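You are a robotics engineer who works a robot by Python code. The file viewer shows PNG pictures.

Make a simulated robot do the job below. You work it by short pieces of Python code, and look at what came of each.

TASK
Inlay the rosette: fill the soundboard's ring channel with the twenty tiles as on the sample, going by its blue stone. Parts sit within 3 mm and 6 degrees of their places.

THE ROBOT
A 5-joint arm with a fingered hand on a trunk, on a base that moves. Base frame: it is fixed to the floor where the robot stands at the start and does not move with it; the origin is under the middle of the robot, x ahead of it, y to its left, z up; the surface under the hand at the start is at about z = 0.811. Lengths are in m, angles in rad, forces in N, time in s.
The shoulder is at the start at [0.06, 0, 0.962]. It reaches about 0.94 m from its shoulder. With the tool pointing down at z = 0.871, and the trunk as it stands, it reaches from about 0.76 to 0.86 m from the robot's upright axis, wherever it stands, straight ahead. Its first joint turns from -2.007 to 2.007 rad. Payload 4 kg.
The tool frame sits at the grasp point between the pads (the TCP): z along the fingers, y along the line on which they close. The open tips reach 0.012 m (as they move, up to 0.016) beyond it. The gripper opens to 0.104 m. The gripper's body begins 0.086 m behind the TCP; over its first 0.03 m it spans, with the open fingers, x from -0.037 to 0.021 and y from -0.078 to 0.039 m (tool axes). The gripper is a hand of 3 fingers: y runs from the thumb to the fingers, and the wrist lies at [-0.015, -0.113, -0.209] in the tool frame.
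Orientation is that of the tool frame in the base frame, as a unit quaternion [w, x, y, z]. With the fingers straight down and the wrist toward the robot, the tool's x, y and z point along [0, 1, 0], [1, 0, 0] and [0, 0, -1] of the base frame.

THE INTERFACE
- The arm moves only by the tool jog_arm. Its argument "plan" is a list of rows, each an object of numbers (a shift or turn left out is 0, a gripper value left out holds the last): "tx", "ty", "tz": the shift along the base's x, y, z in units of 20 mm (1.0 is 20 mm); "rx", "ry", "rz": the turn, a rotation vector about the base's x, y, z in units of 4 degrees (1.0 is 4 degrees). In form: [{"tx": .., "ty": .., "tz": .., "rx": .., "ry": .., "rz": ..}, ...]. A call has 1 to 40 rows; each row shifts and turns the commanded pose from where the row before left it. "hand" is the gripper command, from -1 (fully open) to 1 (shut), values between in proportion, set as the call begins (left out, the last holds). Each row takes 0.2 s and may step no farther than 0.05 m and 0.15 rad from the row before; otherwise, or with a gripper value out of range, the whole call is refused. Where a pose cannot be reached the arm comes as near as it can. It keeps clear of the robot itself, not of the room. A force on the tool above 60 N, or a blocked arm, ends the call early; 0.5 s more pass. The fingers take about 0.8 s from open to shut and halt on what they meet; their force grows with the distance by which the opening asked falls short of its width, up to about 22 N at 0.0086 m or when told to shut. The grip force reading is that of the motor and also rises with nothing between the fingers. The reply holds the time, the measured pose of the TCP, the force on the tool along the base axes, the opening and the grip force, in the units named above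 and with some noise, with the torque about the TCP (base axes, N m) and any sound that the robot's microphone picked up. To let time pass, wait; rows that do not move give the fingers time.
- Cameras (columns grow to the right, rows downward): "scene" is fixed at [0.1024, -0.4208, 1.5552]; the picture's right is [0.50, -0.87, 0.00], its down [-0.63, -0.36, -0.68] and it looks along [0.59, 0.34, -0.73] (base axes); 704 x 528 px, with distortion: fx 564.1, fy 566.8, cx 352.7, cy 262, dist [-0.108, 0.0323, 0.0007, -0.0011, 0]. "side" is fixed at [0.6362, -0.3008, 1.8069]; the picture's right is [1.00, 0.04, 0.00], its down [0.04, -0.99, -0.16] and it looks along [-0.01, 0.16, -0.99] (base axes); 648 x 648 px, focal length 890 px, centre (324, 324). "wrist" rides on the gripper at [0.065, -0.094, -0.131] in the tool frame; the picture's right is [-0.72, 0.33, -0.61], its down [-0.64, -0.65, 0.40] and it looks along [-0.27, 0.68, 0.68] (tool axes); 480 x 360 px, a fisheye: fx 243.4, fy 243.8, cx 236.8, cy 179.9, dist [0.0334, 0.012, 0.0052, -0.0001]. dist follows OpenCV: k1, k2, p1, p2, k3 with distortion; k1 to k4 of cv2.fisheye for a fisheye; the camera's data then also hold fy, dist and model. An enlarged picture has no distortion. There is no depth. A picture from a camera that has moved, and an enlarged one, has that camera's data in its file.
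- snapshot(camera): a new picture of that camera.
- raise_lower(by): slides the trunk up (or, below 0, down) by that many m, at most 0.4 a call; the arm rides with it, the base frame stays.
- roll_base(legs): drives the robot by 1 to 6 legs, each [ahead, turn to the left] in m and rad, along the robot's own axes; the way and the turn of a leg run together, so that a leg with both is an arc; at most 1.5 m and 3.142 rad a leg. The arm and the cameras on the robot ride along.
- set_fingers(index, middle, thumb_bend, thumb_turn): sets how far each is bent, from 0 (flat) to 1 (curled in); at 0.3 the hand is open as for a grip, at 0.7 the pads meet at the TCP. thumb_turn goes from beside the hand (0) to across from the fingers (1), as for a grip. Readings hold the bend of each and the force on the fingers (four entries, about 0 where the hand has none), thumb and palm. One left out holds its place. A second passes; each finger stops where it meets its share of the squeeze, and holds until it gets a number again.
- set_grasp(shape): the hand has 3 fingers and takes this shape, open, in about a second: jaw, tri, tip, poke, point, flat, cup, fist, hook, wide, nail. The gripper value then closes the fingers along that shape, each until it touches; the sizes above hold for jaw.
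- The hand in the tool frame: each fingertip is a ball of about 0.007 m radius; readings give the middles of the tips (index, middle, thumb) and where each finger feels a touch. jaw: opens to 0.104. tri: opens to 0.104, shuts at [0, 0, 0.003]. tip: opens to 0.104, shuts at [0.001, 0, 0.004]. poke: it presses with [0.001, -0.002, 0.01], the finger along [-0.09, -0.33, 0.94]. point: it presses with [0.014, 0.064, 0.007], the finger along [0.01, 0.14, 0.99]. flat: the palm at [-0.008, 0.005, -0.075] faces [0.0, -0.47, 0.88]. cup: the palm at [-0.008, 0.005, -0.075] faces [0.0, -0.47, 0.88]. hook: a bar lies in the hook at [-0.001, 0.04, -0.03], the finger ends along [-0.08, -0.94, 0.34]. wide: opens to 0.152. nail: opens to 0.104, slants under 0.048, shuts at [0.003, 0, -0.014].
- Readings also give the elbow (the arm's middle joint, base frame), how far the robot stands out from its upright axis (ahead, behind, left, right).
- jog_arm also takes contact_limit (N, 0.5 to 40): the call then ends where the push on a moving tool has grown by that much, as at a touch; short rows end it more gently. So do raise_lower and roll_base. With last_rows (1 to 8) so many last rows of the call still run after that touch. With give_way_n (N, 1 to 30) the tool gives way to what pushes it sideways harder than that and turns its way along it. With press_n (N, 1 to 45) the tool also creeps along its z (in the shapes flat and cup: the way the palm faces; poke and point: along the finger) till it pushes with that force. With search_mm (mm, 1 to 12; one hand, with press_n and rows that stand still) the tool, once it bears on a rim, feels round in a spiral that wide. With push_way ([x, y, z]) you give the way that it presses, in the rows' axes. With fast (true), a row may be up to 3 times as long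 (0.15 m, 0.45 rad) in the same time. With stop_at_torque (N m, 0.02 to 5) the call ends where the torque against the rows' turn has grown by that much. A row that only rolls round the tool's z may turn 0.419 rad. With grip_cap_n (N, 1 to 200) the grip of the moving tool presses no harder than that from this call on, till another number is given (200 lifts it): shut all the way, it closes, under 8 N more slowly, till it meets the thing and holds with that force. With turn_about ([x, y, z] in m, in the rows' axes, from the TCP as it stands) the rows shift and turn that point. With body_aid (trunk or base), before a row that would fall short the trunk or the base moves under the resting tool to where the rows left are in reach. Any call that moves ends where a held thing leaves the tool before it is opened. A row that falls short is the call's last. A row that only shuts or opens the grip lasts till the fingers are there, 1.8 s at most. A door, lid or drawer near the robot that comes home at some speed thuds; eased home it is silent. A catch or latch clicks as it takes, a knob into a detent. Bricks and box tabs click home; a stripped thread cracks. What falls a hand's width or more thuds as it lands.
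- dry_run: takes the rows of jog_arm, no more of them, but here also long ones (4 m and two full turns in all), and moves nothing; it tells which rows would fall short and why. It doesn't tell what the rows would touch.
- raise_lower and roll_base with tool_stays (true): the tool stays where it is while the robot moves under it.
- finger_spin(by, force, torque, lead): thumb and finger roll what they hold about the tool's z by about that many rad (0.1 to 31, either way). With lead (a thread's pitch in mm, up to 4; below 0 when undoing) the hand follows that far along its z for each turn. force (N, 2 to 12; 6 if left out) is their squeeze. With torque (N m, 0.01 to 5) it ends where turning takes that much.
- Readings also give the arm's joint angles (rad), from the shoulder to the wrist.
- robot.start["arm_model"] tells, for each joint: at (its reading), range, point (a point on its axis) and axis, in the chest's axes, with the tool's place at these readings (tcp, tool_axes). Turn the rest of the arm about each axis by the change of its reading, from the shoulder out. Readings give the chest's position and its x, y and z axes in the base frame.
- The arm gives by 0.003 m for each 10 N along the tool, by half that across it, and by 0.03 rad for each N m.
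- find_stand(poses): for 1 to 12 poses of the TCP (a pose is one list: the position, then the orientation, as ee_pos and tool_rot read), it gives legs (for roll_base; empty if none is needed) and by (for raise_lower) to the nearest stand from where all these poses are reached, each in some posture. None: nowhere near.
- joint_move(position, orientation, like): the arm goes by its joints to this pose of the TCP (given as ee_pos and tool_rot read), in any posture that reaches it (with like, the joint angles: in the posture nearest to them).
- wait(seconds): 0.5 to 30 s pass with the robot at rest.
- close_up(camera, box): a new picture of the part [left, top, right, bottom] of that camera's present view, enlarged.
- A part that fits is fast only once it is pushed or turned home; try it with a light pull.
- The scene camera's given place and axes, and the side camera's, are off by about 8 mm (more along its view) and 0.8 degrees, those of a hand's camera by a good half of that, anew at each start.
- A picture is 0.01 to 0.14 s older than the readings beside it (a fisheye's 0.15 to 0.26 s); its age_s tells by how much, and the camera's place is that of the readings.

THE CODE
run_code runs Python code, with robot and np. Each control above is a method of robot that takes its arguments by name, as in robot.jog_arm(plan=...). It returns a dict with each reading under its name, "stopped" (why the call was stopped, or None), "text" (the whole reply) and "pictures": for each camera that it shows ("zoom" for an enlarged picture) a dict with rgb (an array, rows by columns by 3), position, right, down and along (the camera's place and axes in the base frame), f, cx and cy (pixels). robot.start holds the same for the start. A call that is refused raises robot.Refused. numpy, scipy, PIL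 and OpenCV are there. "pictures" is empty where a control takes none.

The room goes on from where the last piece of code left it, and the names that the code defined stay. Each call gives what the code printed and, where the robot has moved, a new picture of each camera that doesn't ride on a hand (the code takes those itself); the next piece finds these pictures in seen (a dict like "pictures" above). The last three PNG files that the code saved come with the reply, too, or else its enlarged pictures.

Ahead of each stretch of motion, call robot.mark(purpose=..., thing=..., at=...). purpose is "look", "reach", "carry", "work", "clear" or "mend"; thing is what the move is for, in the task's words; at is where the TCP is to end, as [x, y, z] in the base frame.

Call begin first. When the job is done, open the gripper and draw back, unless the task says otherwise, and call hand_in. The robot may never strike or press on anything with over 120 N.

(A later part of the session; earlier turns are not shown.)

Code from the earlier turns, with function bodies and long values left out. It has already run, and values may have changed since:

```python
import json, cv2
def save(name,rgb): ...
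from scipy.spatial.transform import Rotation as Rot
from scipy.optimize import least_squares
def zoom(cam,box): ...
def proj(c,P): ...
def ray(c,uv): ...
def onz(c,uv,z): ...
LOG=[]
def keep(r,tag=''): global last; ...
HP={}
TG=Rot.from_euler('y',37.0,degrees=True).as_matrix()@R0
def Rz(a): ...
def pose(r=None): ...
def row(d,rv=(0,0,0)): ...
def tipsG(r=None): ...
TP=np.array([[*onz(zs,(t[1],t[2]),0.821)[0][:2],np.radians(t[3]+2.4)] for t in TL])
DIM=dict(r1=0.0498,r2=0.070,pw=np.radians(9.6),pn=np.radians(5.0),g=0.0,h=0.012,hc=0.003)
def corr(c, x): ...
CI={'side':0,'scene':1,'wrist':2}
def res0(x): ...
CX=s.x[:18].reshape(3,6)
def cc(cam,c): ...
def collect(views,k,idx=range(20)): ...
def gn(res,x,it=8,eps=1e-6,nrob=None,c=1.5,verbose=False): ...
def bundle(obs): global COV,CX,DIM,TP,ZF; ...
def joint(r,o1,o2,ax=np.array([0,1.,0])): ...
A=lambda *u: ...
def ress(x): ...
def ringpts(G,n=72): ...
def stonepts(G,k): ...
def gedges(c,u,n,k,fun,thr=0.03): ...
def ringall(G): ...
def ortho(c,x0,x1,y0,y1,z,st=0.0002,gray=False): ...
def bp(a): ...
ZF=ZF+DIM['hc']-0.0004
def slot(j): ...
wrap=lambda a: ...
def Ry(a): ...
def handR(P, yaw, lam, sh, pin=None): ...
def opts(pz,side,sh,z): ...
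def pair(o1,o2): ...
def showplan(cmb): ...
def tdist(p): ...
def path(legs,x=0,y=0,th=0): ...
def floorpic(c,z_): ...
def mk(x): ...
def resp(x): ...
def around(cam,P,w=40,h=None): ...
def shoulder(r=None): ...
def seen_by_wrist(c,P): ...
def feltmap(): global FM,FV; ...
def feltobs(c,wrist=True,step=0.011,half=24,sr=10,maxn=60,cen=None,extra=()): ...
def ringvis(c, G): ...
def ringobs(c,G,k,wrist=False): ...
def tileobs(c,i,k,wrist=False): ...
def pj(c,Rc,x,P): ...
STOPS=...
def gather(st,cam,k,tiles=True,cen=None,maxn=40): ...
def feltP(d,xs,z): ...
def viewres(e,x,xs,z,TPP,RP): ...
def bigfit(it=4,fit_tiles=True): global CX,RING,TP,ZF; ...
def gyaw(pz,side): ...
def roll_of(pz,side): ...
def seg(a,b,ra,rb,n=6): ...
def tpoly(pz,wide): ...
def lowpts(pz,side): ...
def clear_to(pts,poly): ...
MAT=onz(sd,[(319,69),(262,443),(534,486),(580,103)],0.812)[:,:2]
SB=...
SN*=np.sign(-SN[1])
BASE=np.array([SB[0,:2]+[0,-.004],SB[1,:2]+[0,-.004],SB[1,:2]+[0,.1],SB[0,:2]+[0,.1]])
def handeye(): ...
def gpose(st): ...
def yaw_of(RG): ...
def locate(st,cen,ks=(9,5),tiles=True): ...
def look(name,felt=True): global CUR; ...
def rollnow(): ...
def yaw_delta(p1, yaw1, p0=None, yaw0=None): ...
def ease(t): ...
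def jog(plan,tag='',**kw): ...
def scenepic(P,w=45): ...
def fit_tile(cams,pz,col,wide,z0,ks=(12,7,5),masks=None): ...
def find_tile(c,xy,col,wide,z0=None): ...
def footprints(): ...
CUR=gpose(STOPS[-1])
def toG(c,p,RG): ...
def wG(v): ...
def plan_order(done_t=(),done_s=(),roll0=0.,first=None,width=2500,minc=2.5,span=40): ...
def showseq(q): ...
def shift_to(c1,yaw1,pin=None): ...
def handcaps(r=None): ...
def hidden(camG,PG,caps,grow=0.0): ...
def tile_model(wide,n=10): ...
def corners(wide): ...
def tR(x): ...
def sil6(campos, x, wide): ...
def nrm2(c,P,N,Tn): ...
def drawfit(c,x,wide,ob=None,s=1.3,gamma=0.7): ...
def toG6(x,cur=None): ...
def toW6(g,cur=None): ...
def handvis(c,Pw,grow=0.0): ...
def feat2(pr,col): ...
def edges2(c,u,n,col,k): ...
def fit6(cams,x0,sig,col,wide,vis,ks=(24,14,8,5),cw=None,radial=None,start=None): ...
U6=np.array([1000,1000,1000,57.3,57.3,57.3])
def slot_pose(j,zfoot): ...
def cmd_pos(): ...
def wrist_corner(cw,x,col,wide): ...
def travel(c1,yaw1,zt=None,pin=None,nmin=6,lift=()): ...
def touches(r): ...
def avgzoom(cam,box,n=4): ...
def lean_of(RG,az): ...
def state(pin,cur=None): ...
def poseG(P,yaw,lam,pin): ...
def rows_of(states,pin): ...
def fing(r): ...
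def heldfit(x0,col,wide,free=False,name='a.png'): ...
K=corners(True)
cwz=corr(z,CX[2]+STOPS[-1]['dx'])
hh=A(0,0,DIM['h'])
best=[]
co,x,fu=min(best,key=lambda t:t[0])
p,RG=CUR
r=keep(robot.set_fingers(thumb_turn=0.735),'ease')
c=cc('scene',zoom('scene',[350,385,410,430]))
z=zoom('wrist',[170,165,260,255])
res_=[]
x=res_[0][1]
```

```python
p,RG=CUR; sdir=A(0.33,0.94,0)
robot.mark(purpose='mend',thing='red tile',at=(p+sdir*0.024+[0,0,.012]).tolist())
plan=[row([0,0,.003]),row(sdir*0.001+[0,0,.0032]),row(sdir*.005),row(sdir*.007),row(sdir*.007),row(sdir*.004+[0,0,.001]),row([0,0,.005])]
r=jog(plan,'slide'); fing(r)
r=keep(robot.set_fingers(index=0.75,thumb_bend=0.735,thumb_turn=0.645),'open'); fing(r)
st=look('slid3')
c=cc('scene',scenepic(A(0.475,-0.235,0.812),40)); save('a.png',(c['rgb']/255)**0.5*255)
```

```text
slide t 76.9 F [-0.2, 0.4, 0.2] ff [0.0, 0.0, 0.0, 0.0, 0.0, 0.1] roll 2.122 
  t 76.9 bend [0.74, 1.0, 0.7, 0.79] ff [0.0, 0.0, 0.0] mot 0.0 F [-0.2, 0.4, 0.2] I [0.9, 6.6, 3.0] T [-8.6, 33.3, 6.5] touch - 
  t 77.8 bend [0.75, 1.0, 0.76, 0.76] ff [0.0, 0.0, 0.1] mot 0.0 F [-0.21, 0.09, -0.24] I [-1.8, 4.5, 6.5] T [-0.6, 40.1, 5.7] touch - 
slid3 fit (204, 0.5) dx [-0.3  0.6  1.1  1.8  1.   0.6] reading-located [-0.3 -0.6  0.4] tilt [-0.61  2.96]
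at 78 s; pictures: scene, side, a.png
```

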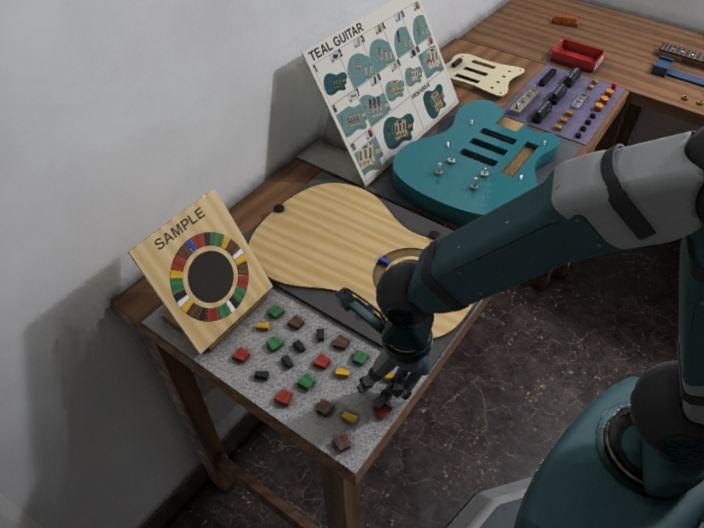

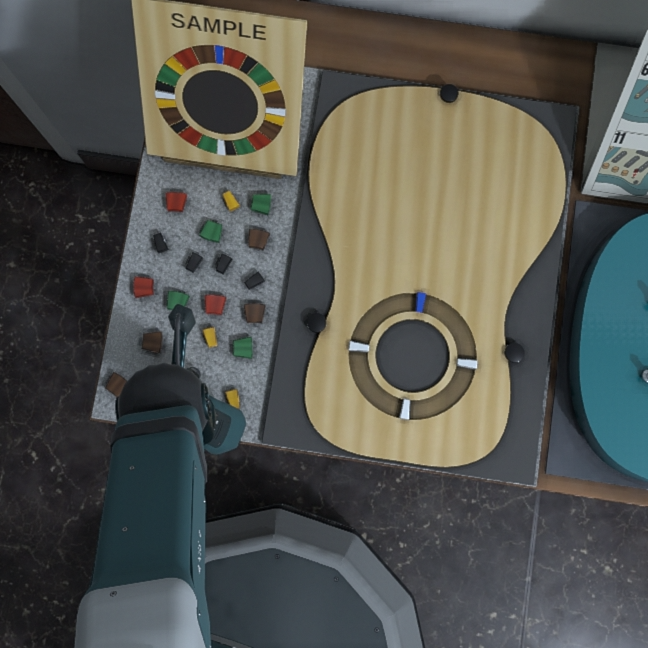

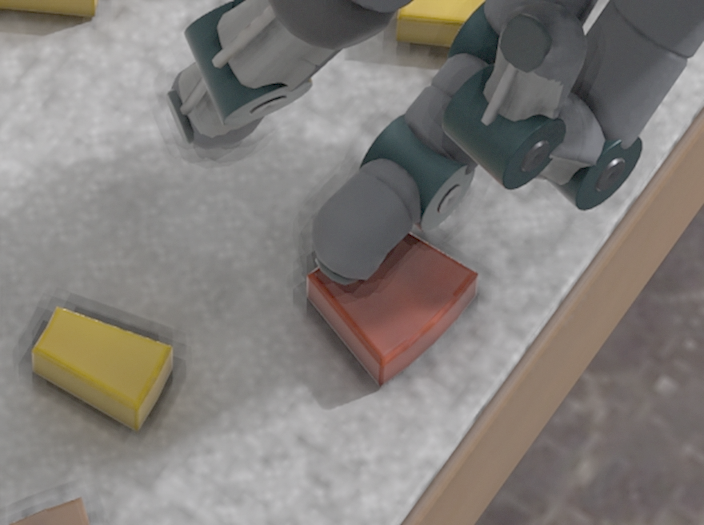

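```python
x,ob=fit6([c],[0.470,-0.246,ZF+DIM['h'],np.radians(-108),0,0],np.array([.004,.004,.0001,.2,.002,.002]),'red',True,handvis)
print(x.round(4),np.degrees(x[3]),fit6.info)
TP[3]=[x[0],x[1],x[3]]
z=avgzoom('scene',[373,403,393,421],3); save('a.png',cv2.resize((z['rgb']/255)**0.6*255,None,fx=1.4,fy=1.4,interpolation=cv2.INTER_CUBIC).clip(0,255))
wp=robot.snapshot(camera='wrist')['pictures']['wrist']; wc_=corr(wp,CX[2]+STOPS[-1]['dx'])
u=proj(wc_,np.array([[*TP[6][:2],ZF+.004]]))[0]; print(u)
u=proj(wc_,np.array([[*TP[1][:2],ZF+.004]]))[0]; print(u)
z2=avgzoom('wrist',[u[0]-25,u[1]-25,u[0]+25,u[1]+25] if u[0]>25 else [0,u[1]-25,50,u[1]+25],3); save('b.png',cv2.resize((z2['rgb']/255)**0.6*255,None,fx=1.8,fy=1.8,interpolation=cv2.INTER_CUBIC).clip(0,255))
```

```text
[ 0.4732 -0.2432  0.8136 -1.8398  0.      0.    ] -105.41295472035979 {'inl': 29, 'n': 31, 'bias': np.float64(0.91), 'corner': None, 'sd': [0.08, 0.06, 0.1, 0.39, 0.11, 0.11]}
[ 58.7767 180.8517]
[ 26.7975 226.6489]
at 78 s; pictures: a.png, b.png
```

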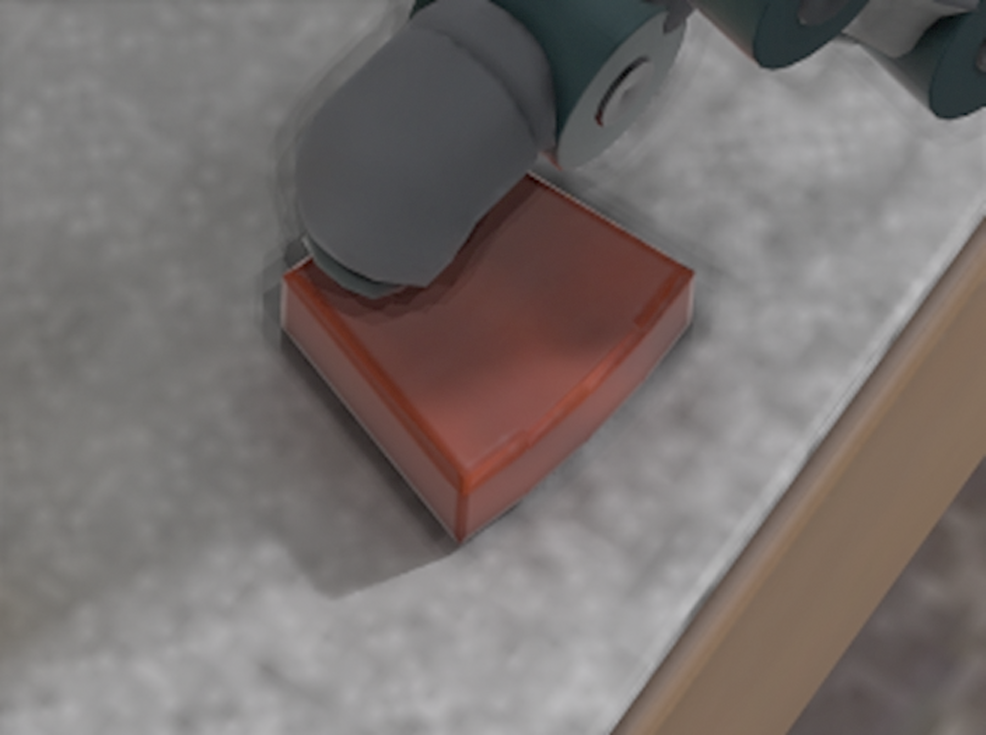

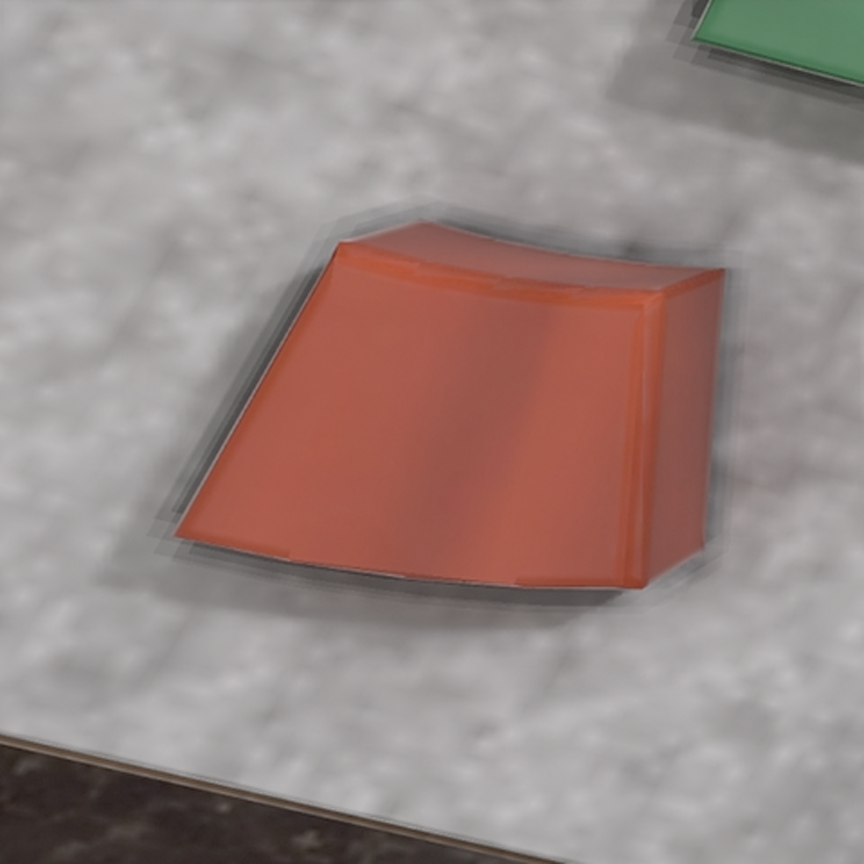

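```python
cz_=corr(z2,CX[2]+STOPS[-1]['dx']); cs_=corr(z,CX[0]); print(z2['rgb'].shape,z['rgb'].shape)
def hfit(cm,s,top,bot,pz):
    K=corners(True)
    best=None
    for perm in [(0,1,2,3),(3,2,1,0)]:
        def f(y):
            R_=Rz(y[2]); o=[]
            for k,u in top.items(): o.append(proj(cm,A(y[0],y[1],y[4]+y[3])+R_@K[perm[k]])[0]-((np.array(u)+.5)/s-.5))
            for k,u in bot.items(): o.append(proj(cm,A(y[0],y[1],y[4])+R_@K[perm[k]])[0]-((np.array(u)+.5)/s-.5))
            return np.r_[np.concatenate(o),(y[4]-ZF)/0.0003]
        q=least_squares(f,[*pz,0.008,ZF],x_scale=[1e-3,1e-3,.1,1e-3,1e-3])
        if best is None or q.cost<best.cost: best=q
    print(best.x.round(5),best.fun.round(1))
hfit(cz_,1.8,{0:(174,536),1:(339,241),2:(662,292),3:(644,589)},{1:(428,221),2:(727,268),3:(704,547)},TP[1])
hfit(cs_,1.4,{0:(463,487),1:(283,277),3:(694,272)},{0:(459,544),1:(281,330),3:(692,319)},TP[3])
```

```text
(480, 480, 3) (525, 704, 3)
[ 0.4186 -0.1046  3.2287  0.0079  0.806 ] [ 3.6 -0.6  0.6  2.9 -1.4  1.9 -4.4 -2.1  0.5 -0.2  0.1  0.1  0.4 -2.4  3.5]
[ 0.4713 -0.2576 -1.8169  0.0075  0.8051] [ 2.4  2.3  2.1 -1.7 -2.6 -0.5  2.1 -1.4  1.3 -2.  -5.3  3.5  0.6]
at 78 s; pictures: none, as the robot has not moved
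```

```python
PDIR=np.radians(96); PK=A(-.0032,.0235,0.0)
P0,y0,l0=state(PK); P1=np.r_[TP[3][:2],ZF]; y1=y0+wrap(gyaw(TP[3],1)-y0); l1=np.radians(-4.5)
print(P0,P1,np.degrees([y0,y1,l0]))
zz=P0[2]-ZF
sl=[0,.25,.7,1,1,1]; sz=[zz,zz+.002,zz+.002,zz-.001,.006,.0025]
sts=[(np.r_[P0[:2]+(P1-P0)[:2]*a,ZF+b],y0+(y1-y0)*a,l0+(l1-l0)*a) for a,b in zip(sl,sz)]
plan,pe=rows_of(sts,PK)
robot.mark(purpose='mend',thing='red tile',at=pe.tolist())
r=jog(plan,'down'); fing(r)
r=keep(robot.set_fingers(index=0.742),'index'); fing(r)
st=look('down3c')
P_,y_,l_=state(PK); print('err',((P_-P1)*1000).round(2),np.degrees([y_-y1,l_]).round(2))
x=heldfit(x,'red',True)
```

```text
[ 0.4777 -0.2186  0.8165] [ 0.4732 -0.2432  0.8049] [-19.9627 -21.413   -3.0221]
down t 79.3 F [-0.5, -0.2, 0.6] ff [0.3, 0.0, 0.0, 0.1, 0.2, 0.1] roll 2.18 
  t 79.3 bend [0.75, 1.0, 0.79, 0.76] ff [0.3, 0.0, 0.2] mot 0.0 F [-0.5, -0.2, 0.6] I [-1.8, 4.5, 6.5] T [-0.4, 40.8, 4.8] touch - 
  t 80.2 bend [0.74, 1.0, 0.76, 0.74] ff [0.1, 0.0, 0.0] mot 0.3 F [0.14, 0.04, 0.13] I [-0.6, 3.8, 3.9] T [1.3, 40.5, 6.3] touch - 
down3c fit (136, 0.32) dx [-1.  -0.2  0.3  1.4  1.7  0.1] reading-located [0.4 0.2 0.2] tilt [-1.06  4.36]
err [0.88 0.01 2.04] [-0.04 -4.49]
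  tile [ 0.4738 -0.2441  0.8136] [-108.9    0.     0. ] 21 26 in G [ -2.8  22.2   6.6 -87.4  -2.4   3.8]
at 80 s; pictures: scene, side, a.png
```

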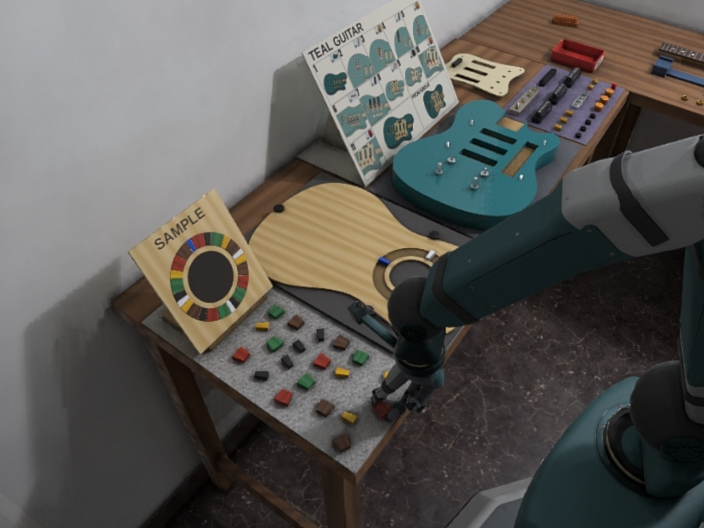

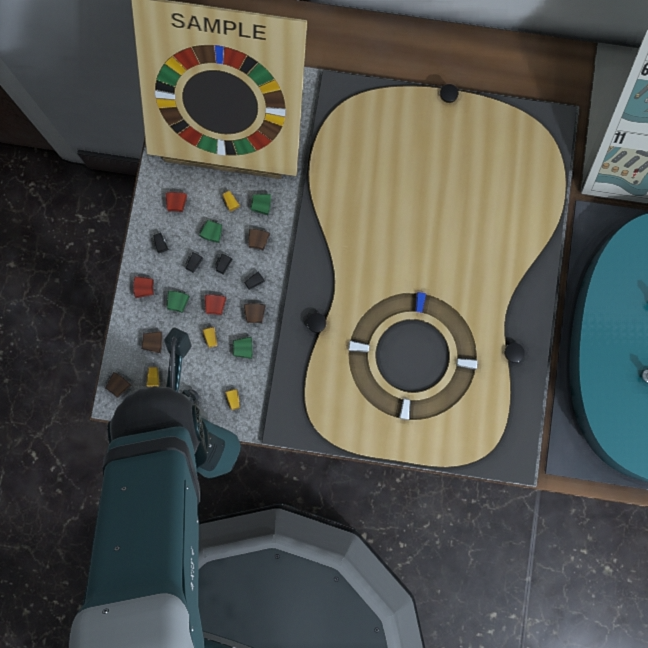

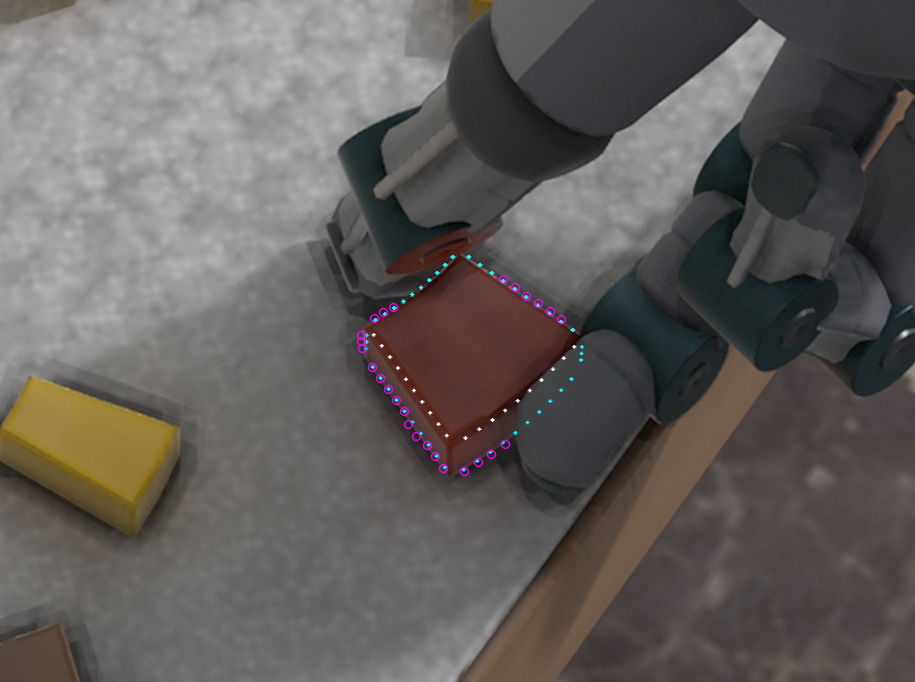

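```python
robot.mark(purpose='mend',thing='red tile',at=(CUR[0]-[0,0,.002]).tolist())
r=jog([row([-0.0003,-0.0005,-0.0017])],'down'); fing(r); st=look('down3d')
P_,y_,l_=state(PK); print('err',((P_-P1)*1000).round(2),np.degrees([y_-y1,l_]).round(2))
x=heldfit(x,'red',True)
```

```text
down t 81.0 F [0.2, -0.9, 0.7] ff [0.6, 0.0, 0.0, 0.0, 0.3, 0.1] roll 2.183 ['touch: [[0.0097, 0.0026, 0.0004], -, -]']
  t 81.0 bend [0.74, 1.0, 0.77, 0.75] ff [0.6, 0.0, 0.3] mot 0.5 F [0.2, -0.9, 0.7] I [-1.7, 4.3, 3.2] T [0.6, 42.3, 6.1] touch [[1.8, 9.7, -1.9], None, None] 
down3d fit (118, 0.37) dx [-0.6  0.1 -0.2  1.3  1.7  1.1] reading-located [0.1 0.7 0.7] tilt [-1.05  4.29]
err [-0.03 -0.7   0.88] [-0.06 -4.42]
  tile [ 0.472  -0.2444  0.8136] [-109.8    0.     0. ] 21 28 in G [ -3.8  22.2   7.8 -88.3  -2.4   3.7]
at 81 s; pictures: scene, side, a.png
```

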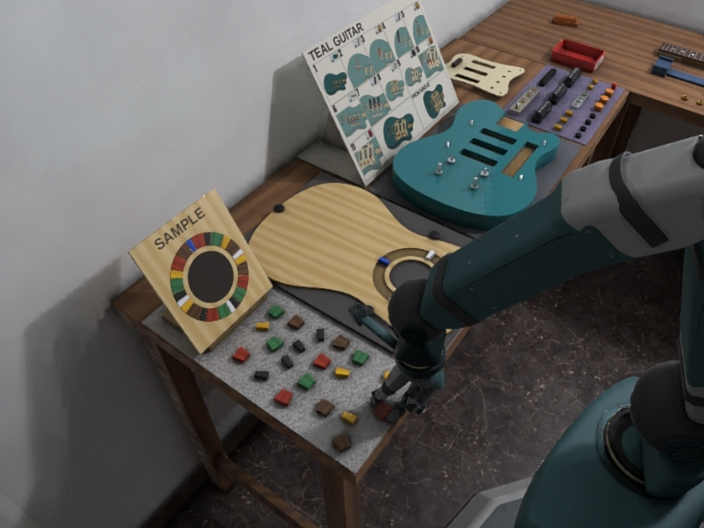

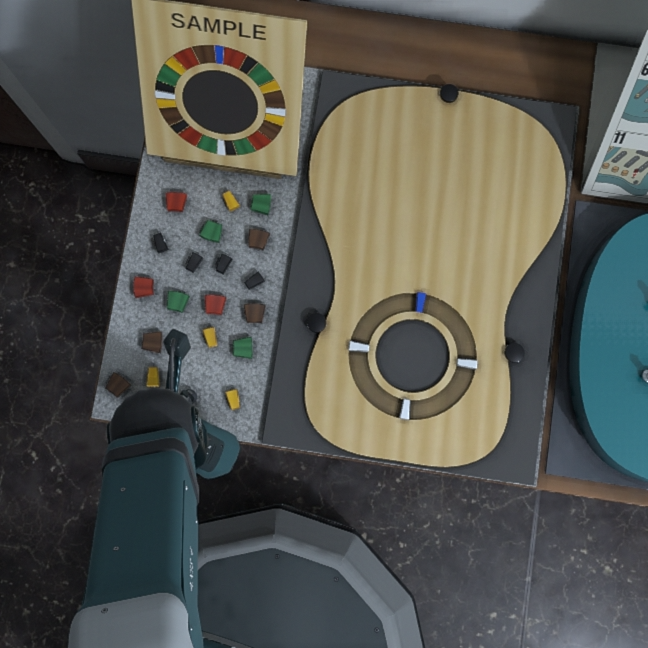

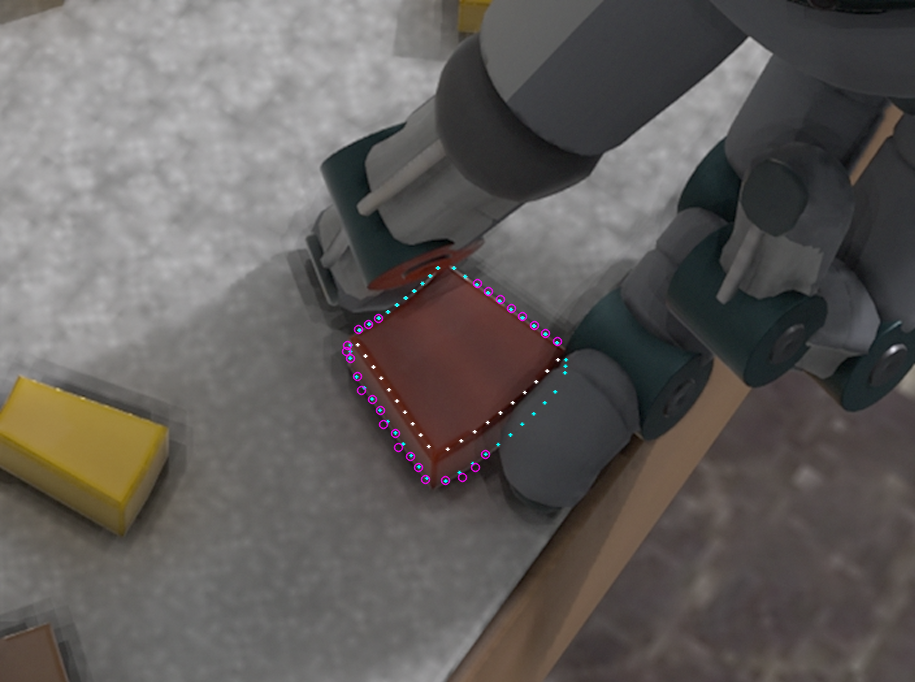

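```python
robot.mark(purpose='mend',thing='red tile',at=CUR[0].tolist())
r=keep(robot.set_fingers(thumb_turn=0.715),'close'); fing(r); st=look('close3d')
x=heldfit(x,'red',True,free=True)
```

```text
t 82.4 bend [0.75, 1.0, 0.71, 0.77] ff [0.6, 0.0, 0.4] mot 1.0 F [-0.02, 0.21, 1.3] I [-2.1, 5.7, 4.2] T [0.4, 39.9, 7.5] touch [[6.0, 11.9, 5.1], None, [0.3, 32.9, 6.5]] 
close3d fit (118, 0.3) dx [-0.6  0.2 -0.4  1.1  1.8  1.5] reading-located [ 0.2  1.  -0.5] tilt [-1.07  4.35]
  tile [ 0.4722 -0.2444  0.8138] [-114.1    5.8    1.7] 20 23 in G [ -3.4  22.2   8.8 -92.9   3.    5.2]
at 82 s; pictures: scene, side, a.png
```

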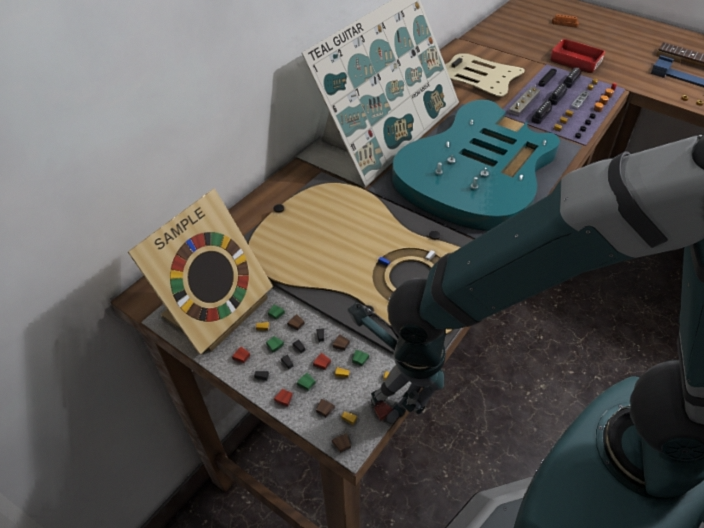

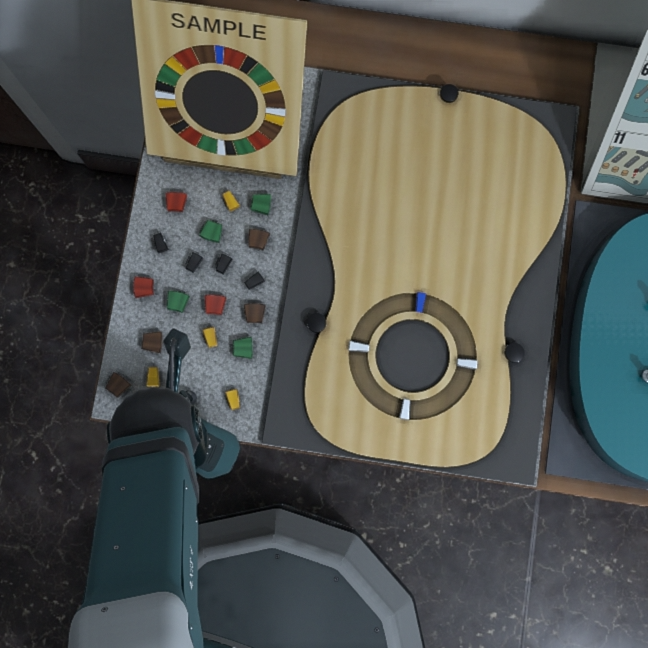

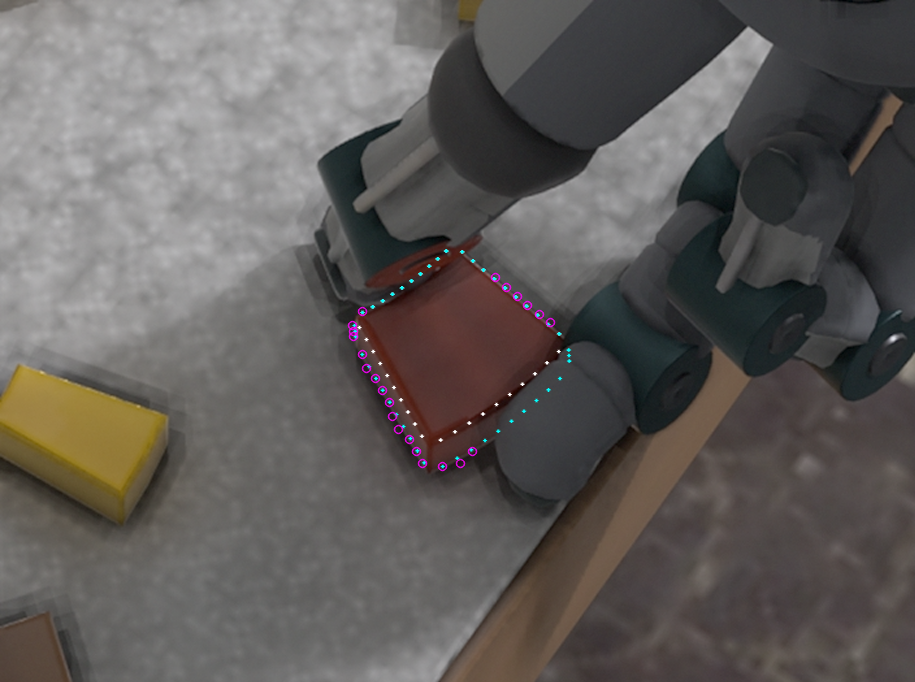

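```python
r=keep(robot.set_fingers(thumb_turn=0.755),'close'); fing(r); st=look('close3e')
x=heldfit(x,'red',True,free=True)
```

```text
t 83.7 bend [0.74, 1.0, 0.69, 0.76] ff [1.0, 0.0, 0.3] mot 1.2 F [0.19, 0.26, 2.36] I [-2.1, 5.7, 4.2] T [-0.0, 40.1, 8.4] touch [[0.7, 10.6, -0.6], None, [1.8, 33.4, 6.3]] 
close3e fit (133, 0.35) dx [-0.5 -0.2 -0.   0.8  1.6  2.3] reading-located [ 0.1  0.9 -0.3] tilt [-1.07  4.3 ]
  tile [ 0.4729 -0.2446  0.814 ] [-110.7    6.2   -2.3] 20 23 in G [ -2.6  22.1   9.  -89.4   3.6   1.4]
at 84 s; pictures: scene, side, a.png
```

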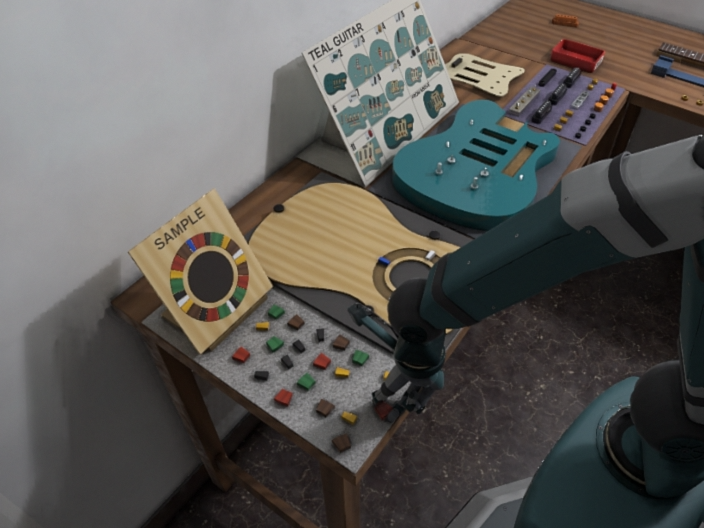

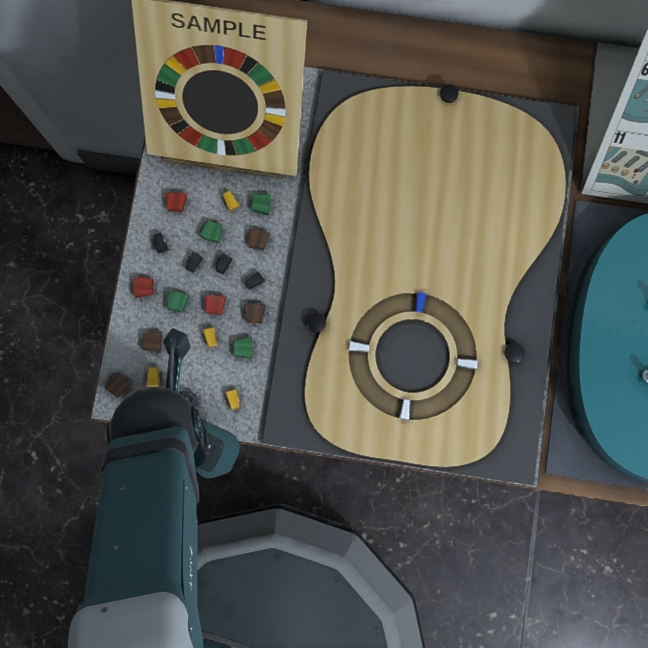

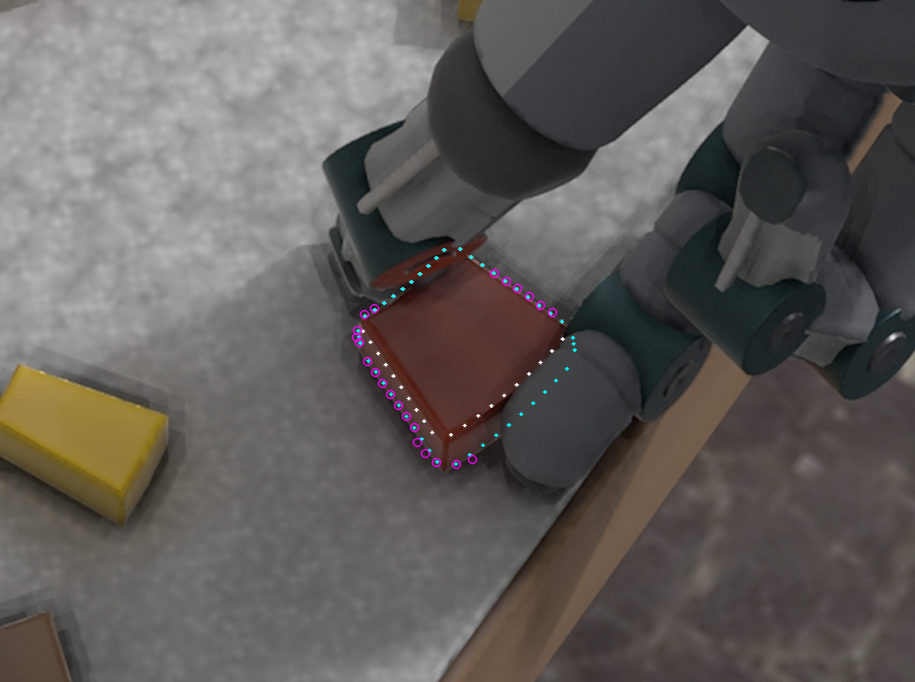

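```python
robot.mark(purpose='carry',thing='red tile',at=(CUR[0]+[0,0,.008]).tolist())
r=jog([row([0,0,.002]),row([0,0,.003]),row([0,0,.004])],'lift'); fing(r); st=look('lift3')
xg=toG6(x,gpose(STOPS[-2])); x1=toW6(xg)
c=cc('scene',scenepic(x1[:3],40))
for x0 in (x1,x):
    x_,ob=fit6([c],x0,np.array([.003,.003,.002,.2,.15,.15]),'red',True,handvis); print(x_[:3].round(4),np.degrees(x_[3:]).round(1),fit6.info['inl'],fit6.info['n'],(toG6(x_)*U6).round(1))
save('a.png',(c['rgb']/255)**0.5*255)
```

```text
lift t 85.2 F [0.2, 0.3, 2.3] ff [0.4, 0.0, 0.0, 0.0, 1.9, 0.0] roll 2.183 ['touch: [[0.0091, 0.0021, 0.0016], -, [0.03, 0.0009, 0.0018]]', 'stopped in row 3: the held thing left the tool; the commanded pose is now the measured one']
  t 85.2 bend [0.74, 1.0, 0.76, 0.83] ff [0.4, 0.0, 1.9] mot 1.1 F [0.2, 0.3, 2.3] I [-0.9, 4.9, 3.6] T [1.0, 32.6, 4.1] touch [[0.7, 9.1, -2.5], None, [-0.4, 30.0, -2.0]] stopped in row 3: the held thing left the tool; the commanded pose is now the measured one
lift3 fit (132, 0.34) dx [-0.3  0.5 -0.7  1.3 -0.   2.1] reading-located [ 0.1  0.7 -0.1] tilt [-1.06  4.24]
[ 0.4671 -0.249   0.8212] [-116.     4.1    3. ] 18 19 [ -6.5  15.2   7.1 -94.7   1.2   6.3]
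[ 0.471  -0.2467  0.8138] [-115.7    5.8    3.5] 19 20 [ -4.1  19.2  -0.2 -94.5   3.    6.9]
at 85 s; pictures: scene, side, a.png
```

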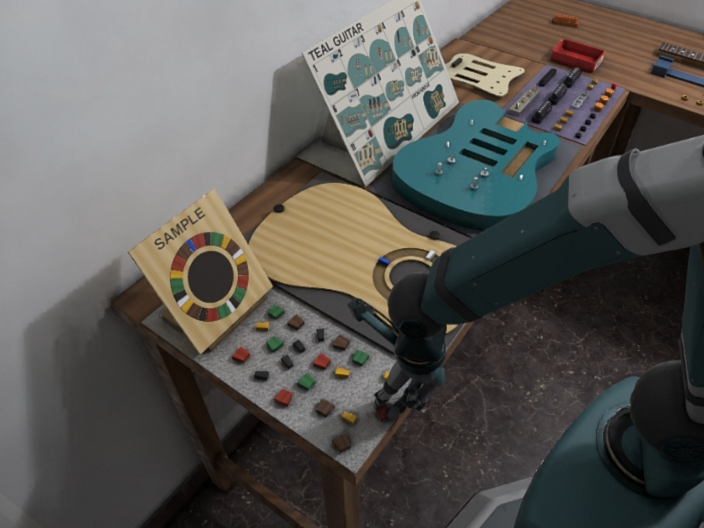

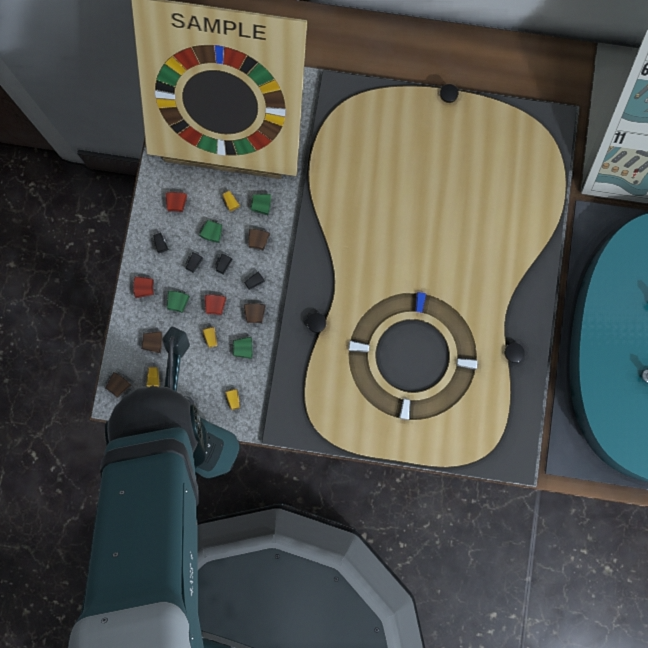

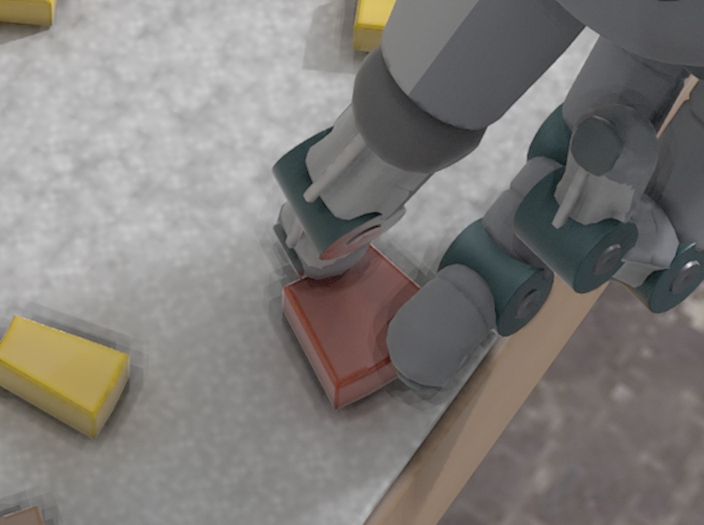

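```python
e=HP['nail55']
e=HP['nail55']
for nm,k in (('a.png','scene'),('b.png','wrist'),('c.png','side')):
    save(nm,cv2.resize((e[k]['rgb']/255.)**0.55*255,None,fx=1.5,fy=1.5,interpolation=cv2.INTER_CUBIC).clip(0,255))
print(e['r']['text'])
print(LOG[3][1]['text'])
```

```text
clock: 2.8
ee_pos: [0.4816, 0.0147, 1.0091]
tool_rot: [-0.224, 0.671, 0.671, -0.224]
wrist_force: [0.0, -0.3, -0.5]
wrist_torque: [-0.05, -0.01, 0.02]
grip_width: 0.0238
finger_force: 0.0
shape: nail
bend: [0.72, 0.94, 0.5, 1.0]
finger forces: [0.0, 0.1, 0.0, 0.1, 0.0, 0.0]
fingertips: [[0.0024, 0.0172, -0.0138], [-0.0091, -0.0038, -0.048], [0.0025, -0.0205, -0.0151]]
joint angles: [0.002, 0.19, 0.0, 1.606, 0.0, 1.342, -0.002]
elbow: [0.1643, 0.001, 1.2897]
joints allow a turn about the tool's z of: [0.0, 0.0]
trunk travel left (down, up): [-0.475, 0.515]
robot x, y, heading: [-0.0005, 0.0005, -0.001]
stands out: [0.566, 0.286, 0.326, 0.326]
chest position: [-0.0001, -0.0009, 0.9613]
chest axes: [[1.0, 0.0, 0.0], [0.0, 1.0, -0.0001], [0.0, 0.0001, 1.0]]
clock: 4.1
ee_pos: [0.4803, 0.0155, 1.0115]
tool_rot: [-0.223, 0.671, 0.671, -0.223]
wrist_force: [-0.1, 0.0, 0.2]
mean force: [-0.17, 0.06, -0.11]
wrist_torque: [0.03, 0.02, -0.01]
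grip_width: 0.0
finger_force: 0.0
shape: fingers
bend: [0.74, 1.0, 0.44, 0.99]
finger forces: [0.0, 0.1, 0.1, 0.0, 0.2, 0.0]
fingertips: [[0.0067, 0.0028, -0.0062], [-0.0102, -0.0068, -0.0583], [0.014, -0.0065, -0.0008]]
joint angles: [0.0, 0.19, 0.0, 1.604, 0.0, 1.346, -0.002]
elbow: [0.1643, 0.001, 1.2897]
trunk travel left (down, up): [-0.475, 0.515]
robot x, y, heading: [-0.0005, 0.0005, -0.001]
stands out: [0.566, 0.286, 0.326, 0.326]
chest position: [-0.0001, -0.0009, 0.9613]
chest axes: [[1.0, 0.0, 0.0], [0.0, 1.0, -0.0001], [0.0, 0.0001, 1.0]]
at 85 s; pictures: a.png, b.png, c.png
```

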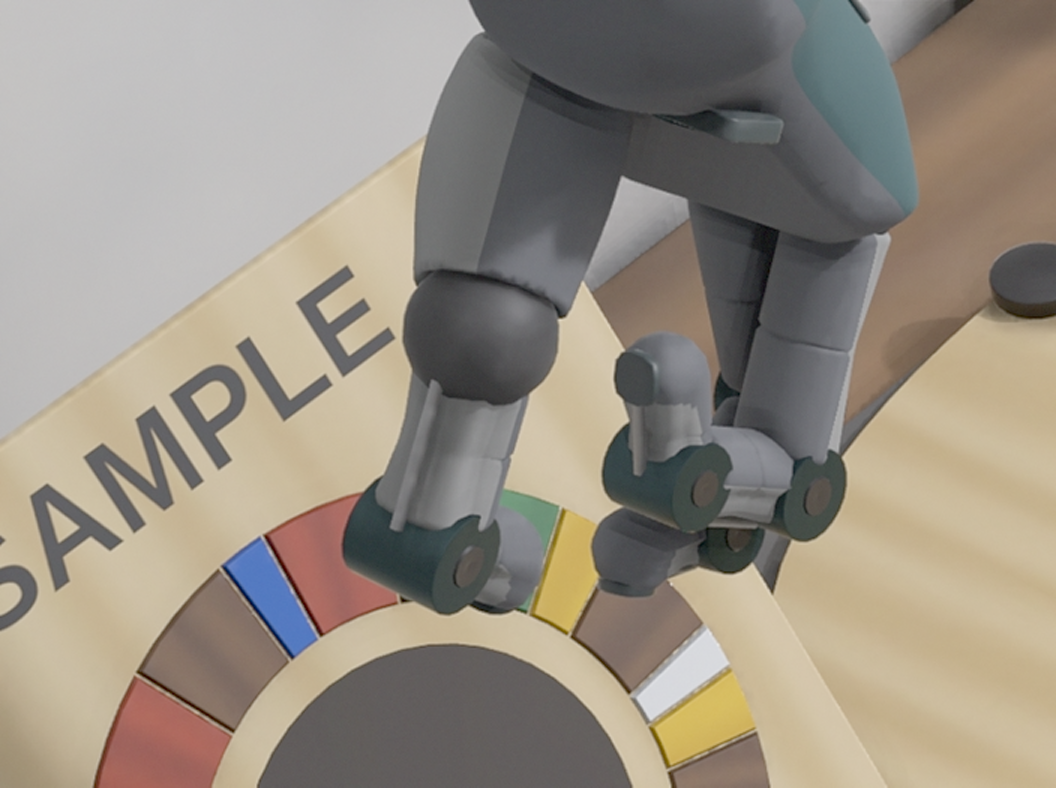

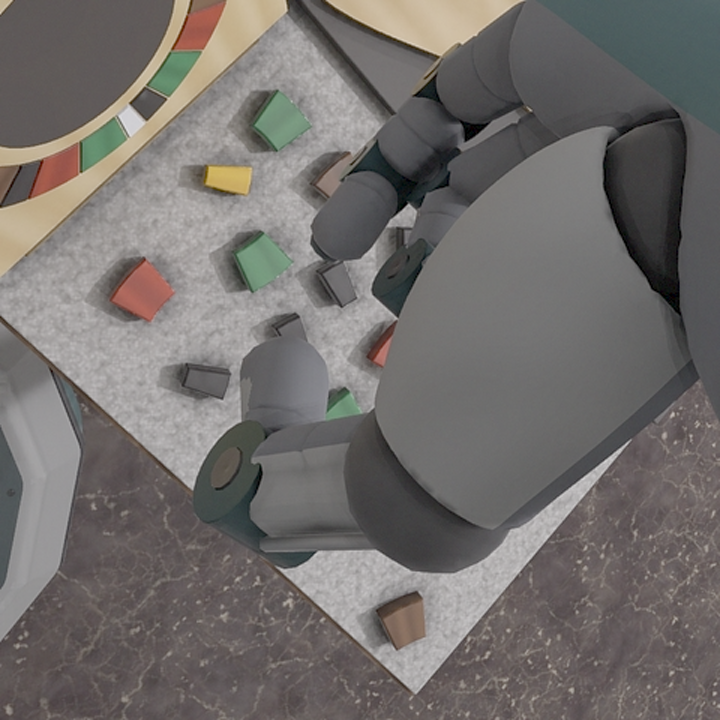

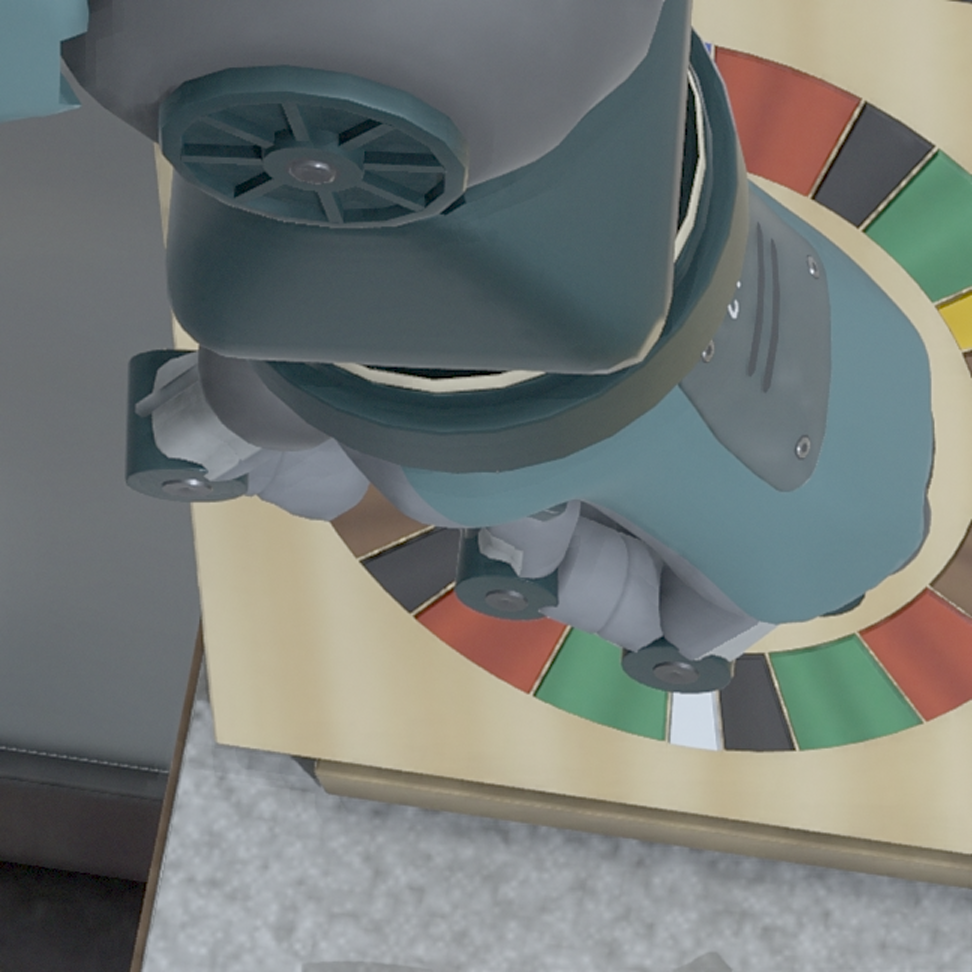

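```python
e=HP['nail55']; cs_=corr(e['scene'],CX[CI['scene']]); p,R=pose(e['r']); RG=R@TG.T
def onG(c,u,s,p,RG):
    d=ray(c,np.array([u],float))[0]; o=RG.T@(c['position']-p); d=RG.T@d; return o+d*(s-o[1])/d[1]
print('tip proj',proj(cs_,(p+RG@tipsG(e['r'])[0])[None])*1.5, 'thumb',proj(cs_,(p+RG@tipsG(e['r'])[2])[None])*1.5,'middle',proj(cs_,(p+RG@tipsG(e['r'])[1])[None])*1.5)
for nm,u,ss in (('index tip',(636,548),(.001,.003)),('index DIP cap',(738,538),(-.004,-.006,-.008)),('thumb IP cap',(468,566),(-.006,-.008,-.010)),('middle PIP cap',(818,493),(-.019,-.021)),('middle DIP cap',(706,487),(-.018,-.020))):
    print(nm,[(onG(cs_,np.array(u)/1.5,s,p,RG)*1000).round(1).tolist() for s in ss])
```

```text
tip proj [[643.1054 553.1502]] thumb [[501.1559 558.4843]] middle [[674.6225 380.9655]]
index tip [[19.5, 1.0, 4.7], [21.3, 3.0, 2.2]]
index DIP cap [[37.5, -4.0, -5.9], [35.5, -6.0, -3.3], [33.5, -8.0, -0.7]]
thumb IP cap [[-21.4, -6.0, 38.9], [-23.1, -8.0, 41.3], [-24.8, -10.0, 43.7]]
middle PIP cap [[42.4, -19.0, 7.2], [40.3, -21.0, 9.8]]
middle DIP cap [[19.0, -18.0, 27.5], [17.0, -20.0, 30.0]]
at 85 s; pictures: none, as the robot has not moved
```

```python
cS_=cc('side',robot.snapshot(camera='side')['pictures']['side'])
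E=onz(cS_,np.array([[184,835],[290,305],[526,886],[1073,969]])/2,ZF); print(E.round(4))
UD=E[3]-E[0]; BA=np.arctan2(UD[1],UD[0]); print(np.degrees(BA), np.degrees(np.arctan2(*(E[1]-E[0])[1::-1])))
COR=E[0][:2].copy()
def Rx(a): return Rot.from_rotvec([a,0,0]).as_matrix()
RT0=np.array([[0,1.,0],[1,0,0],[0,0,-1]]); AX=A(0.0043,0.6018,0.7987); WT=A(-0.0155,-0.1134,-0.2092)
def toolR(th,tau,eps=0.): return Rz(th)@Rx(tau)@Ry(eps)@RT0
def shoulder_of(b): return A(b[0]+.06*np.cos(b[2]),b[1]+.06*np.sin(b[2]),0.9633)
def solve_tau(P,th,S,eps=0.,pin=A(.001,0,.004)):
    # tilt about the closing line that puts the roll axis in the arm's plane
    tau=0.
    for _ in range(6):
        R=toolR(th,tau,eps); W=P+R@(WT-pin); az=np.arctan2(W[1]-S[1],W[0]-S[0]); psi=wrap(az-th); fl=abs(psi)>np.pi/2
        a=Ry(eps)@RT0@AX; t=np.tan(psi)*a[0]/np.hypot(a[1],a[2])
        if abs(t)>0.95: return None
        tau=np.arcsin(t)-np.arctan2(a[1],-a[2])
    return tau,fl
def ik(p,R,b,zs=0.9633):
    S=shoulder_of(b); S[2]=zs; W=p+R@WT; d=W-S; az=np.arctan2(d[1],d[0]); r=np.hypot(d[0],d[1]); L=np.hypot(r,d[2]); l1,l2=.3415,.3565
    if L>l1+l2-1e-4 or L<0.05: return None
    g=np.arctan2(r,d[2]); a1=g-np.arccos((l1*l1+L*L-l2*l2)/(2*l1*L)); a2=g+np.arccos((l2*l2+L*L-l1*l1)/(2*l2*L))
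    q2=a1-.1097; q4=a2+.105-q2; a=Rz(-az)@R@AX; pit=np.arctan2(a[0],a[2])%(2*np.pi); xx=Rz(-az)@R[:,0]
    q7=np.arctan2(xx@np.cross(a,[0,1.,0]),xx[1])
    return np.array([-wrap(az-b[2]),q2,q4,pit-q2-q4,q7,L,np.arcsin(a[1])])
p,R=pose(last); print(ik(p,R,last['robot x, y, heading']),last['joint angles'])
DB=0.365
def rail(t):
    # t>=0 along the front edge from the corner; negative: round the corner and up the short end
    n=lambda h:A(np.sin(h),-np.cos(h))
    if t>=0: return np.r_[COR+DB*n(BA)+t*A(np.cos(BA),np.sin(BA)),BA]
    h=BA+t/DB
    if h>=BA-np.pi/2: return np.r_[COR+DB*n(h),h]
    h=BA-np.pi/2; return np.r_[COR+DB*n(h)+(t+DB*np.pi/2)*A(np.cos(h),np.sin(h)),h]
for t in (-.75,-.57,-.3,0,.2,.4): print(t,rail(t).round(3))
print(MAT if np.size(MAT)<20 else '',SB,SN,BASE if np.size(BASE)<20 else '')
```

```text
[[ 0.3713 -0.2552  0.8049]
 [ 0.4059  0.059   0.8049]
 [ 0.5651 -0.2746  0.8049]
 [ 0.8712 -0.306   0.8049]]
-5.802442216001264 83.7189770058301
[-0.5079  0.0994  2.334   0.78    2.1836  0.3417 -0.0051] [-0.511, 0.094, 0.0, 2.334, 0.0, 0.789, 2.183]
-0.75 [ 0.026 -0.043 -1.672]
-0.57 [ 0.008 -0.222 -1.663]
-0.3 [ 0.08  -0.475 -0.923]
0 [ 0.334 -0.618 -0.101]
0.2 [ 0.533 -0.639 -0.101]
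0.4 [ 0.732 -0.659 -0.101]
[[ 0.6056  0.1703]
 [ 0.5634 -0.2749]
 [ 0.8668 -0.3078]
 [ 0.9177  0.1418]] [[0.5877 0.0346 0.8184]
 [0.4129 0.0537 0.818 ]
 [0.5973 0.1383 0.9864]] [-0.0933 -0.8449  0.5267] [[0.5877 0.0306]
 [0.4129 0.0497]
 [0.4129 0.1537]
 [0.5877 0.1346]]
at 85 s; pictures: none, as the robot has not moved
```

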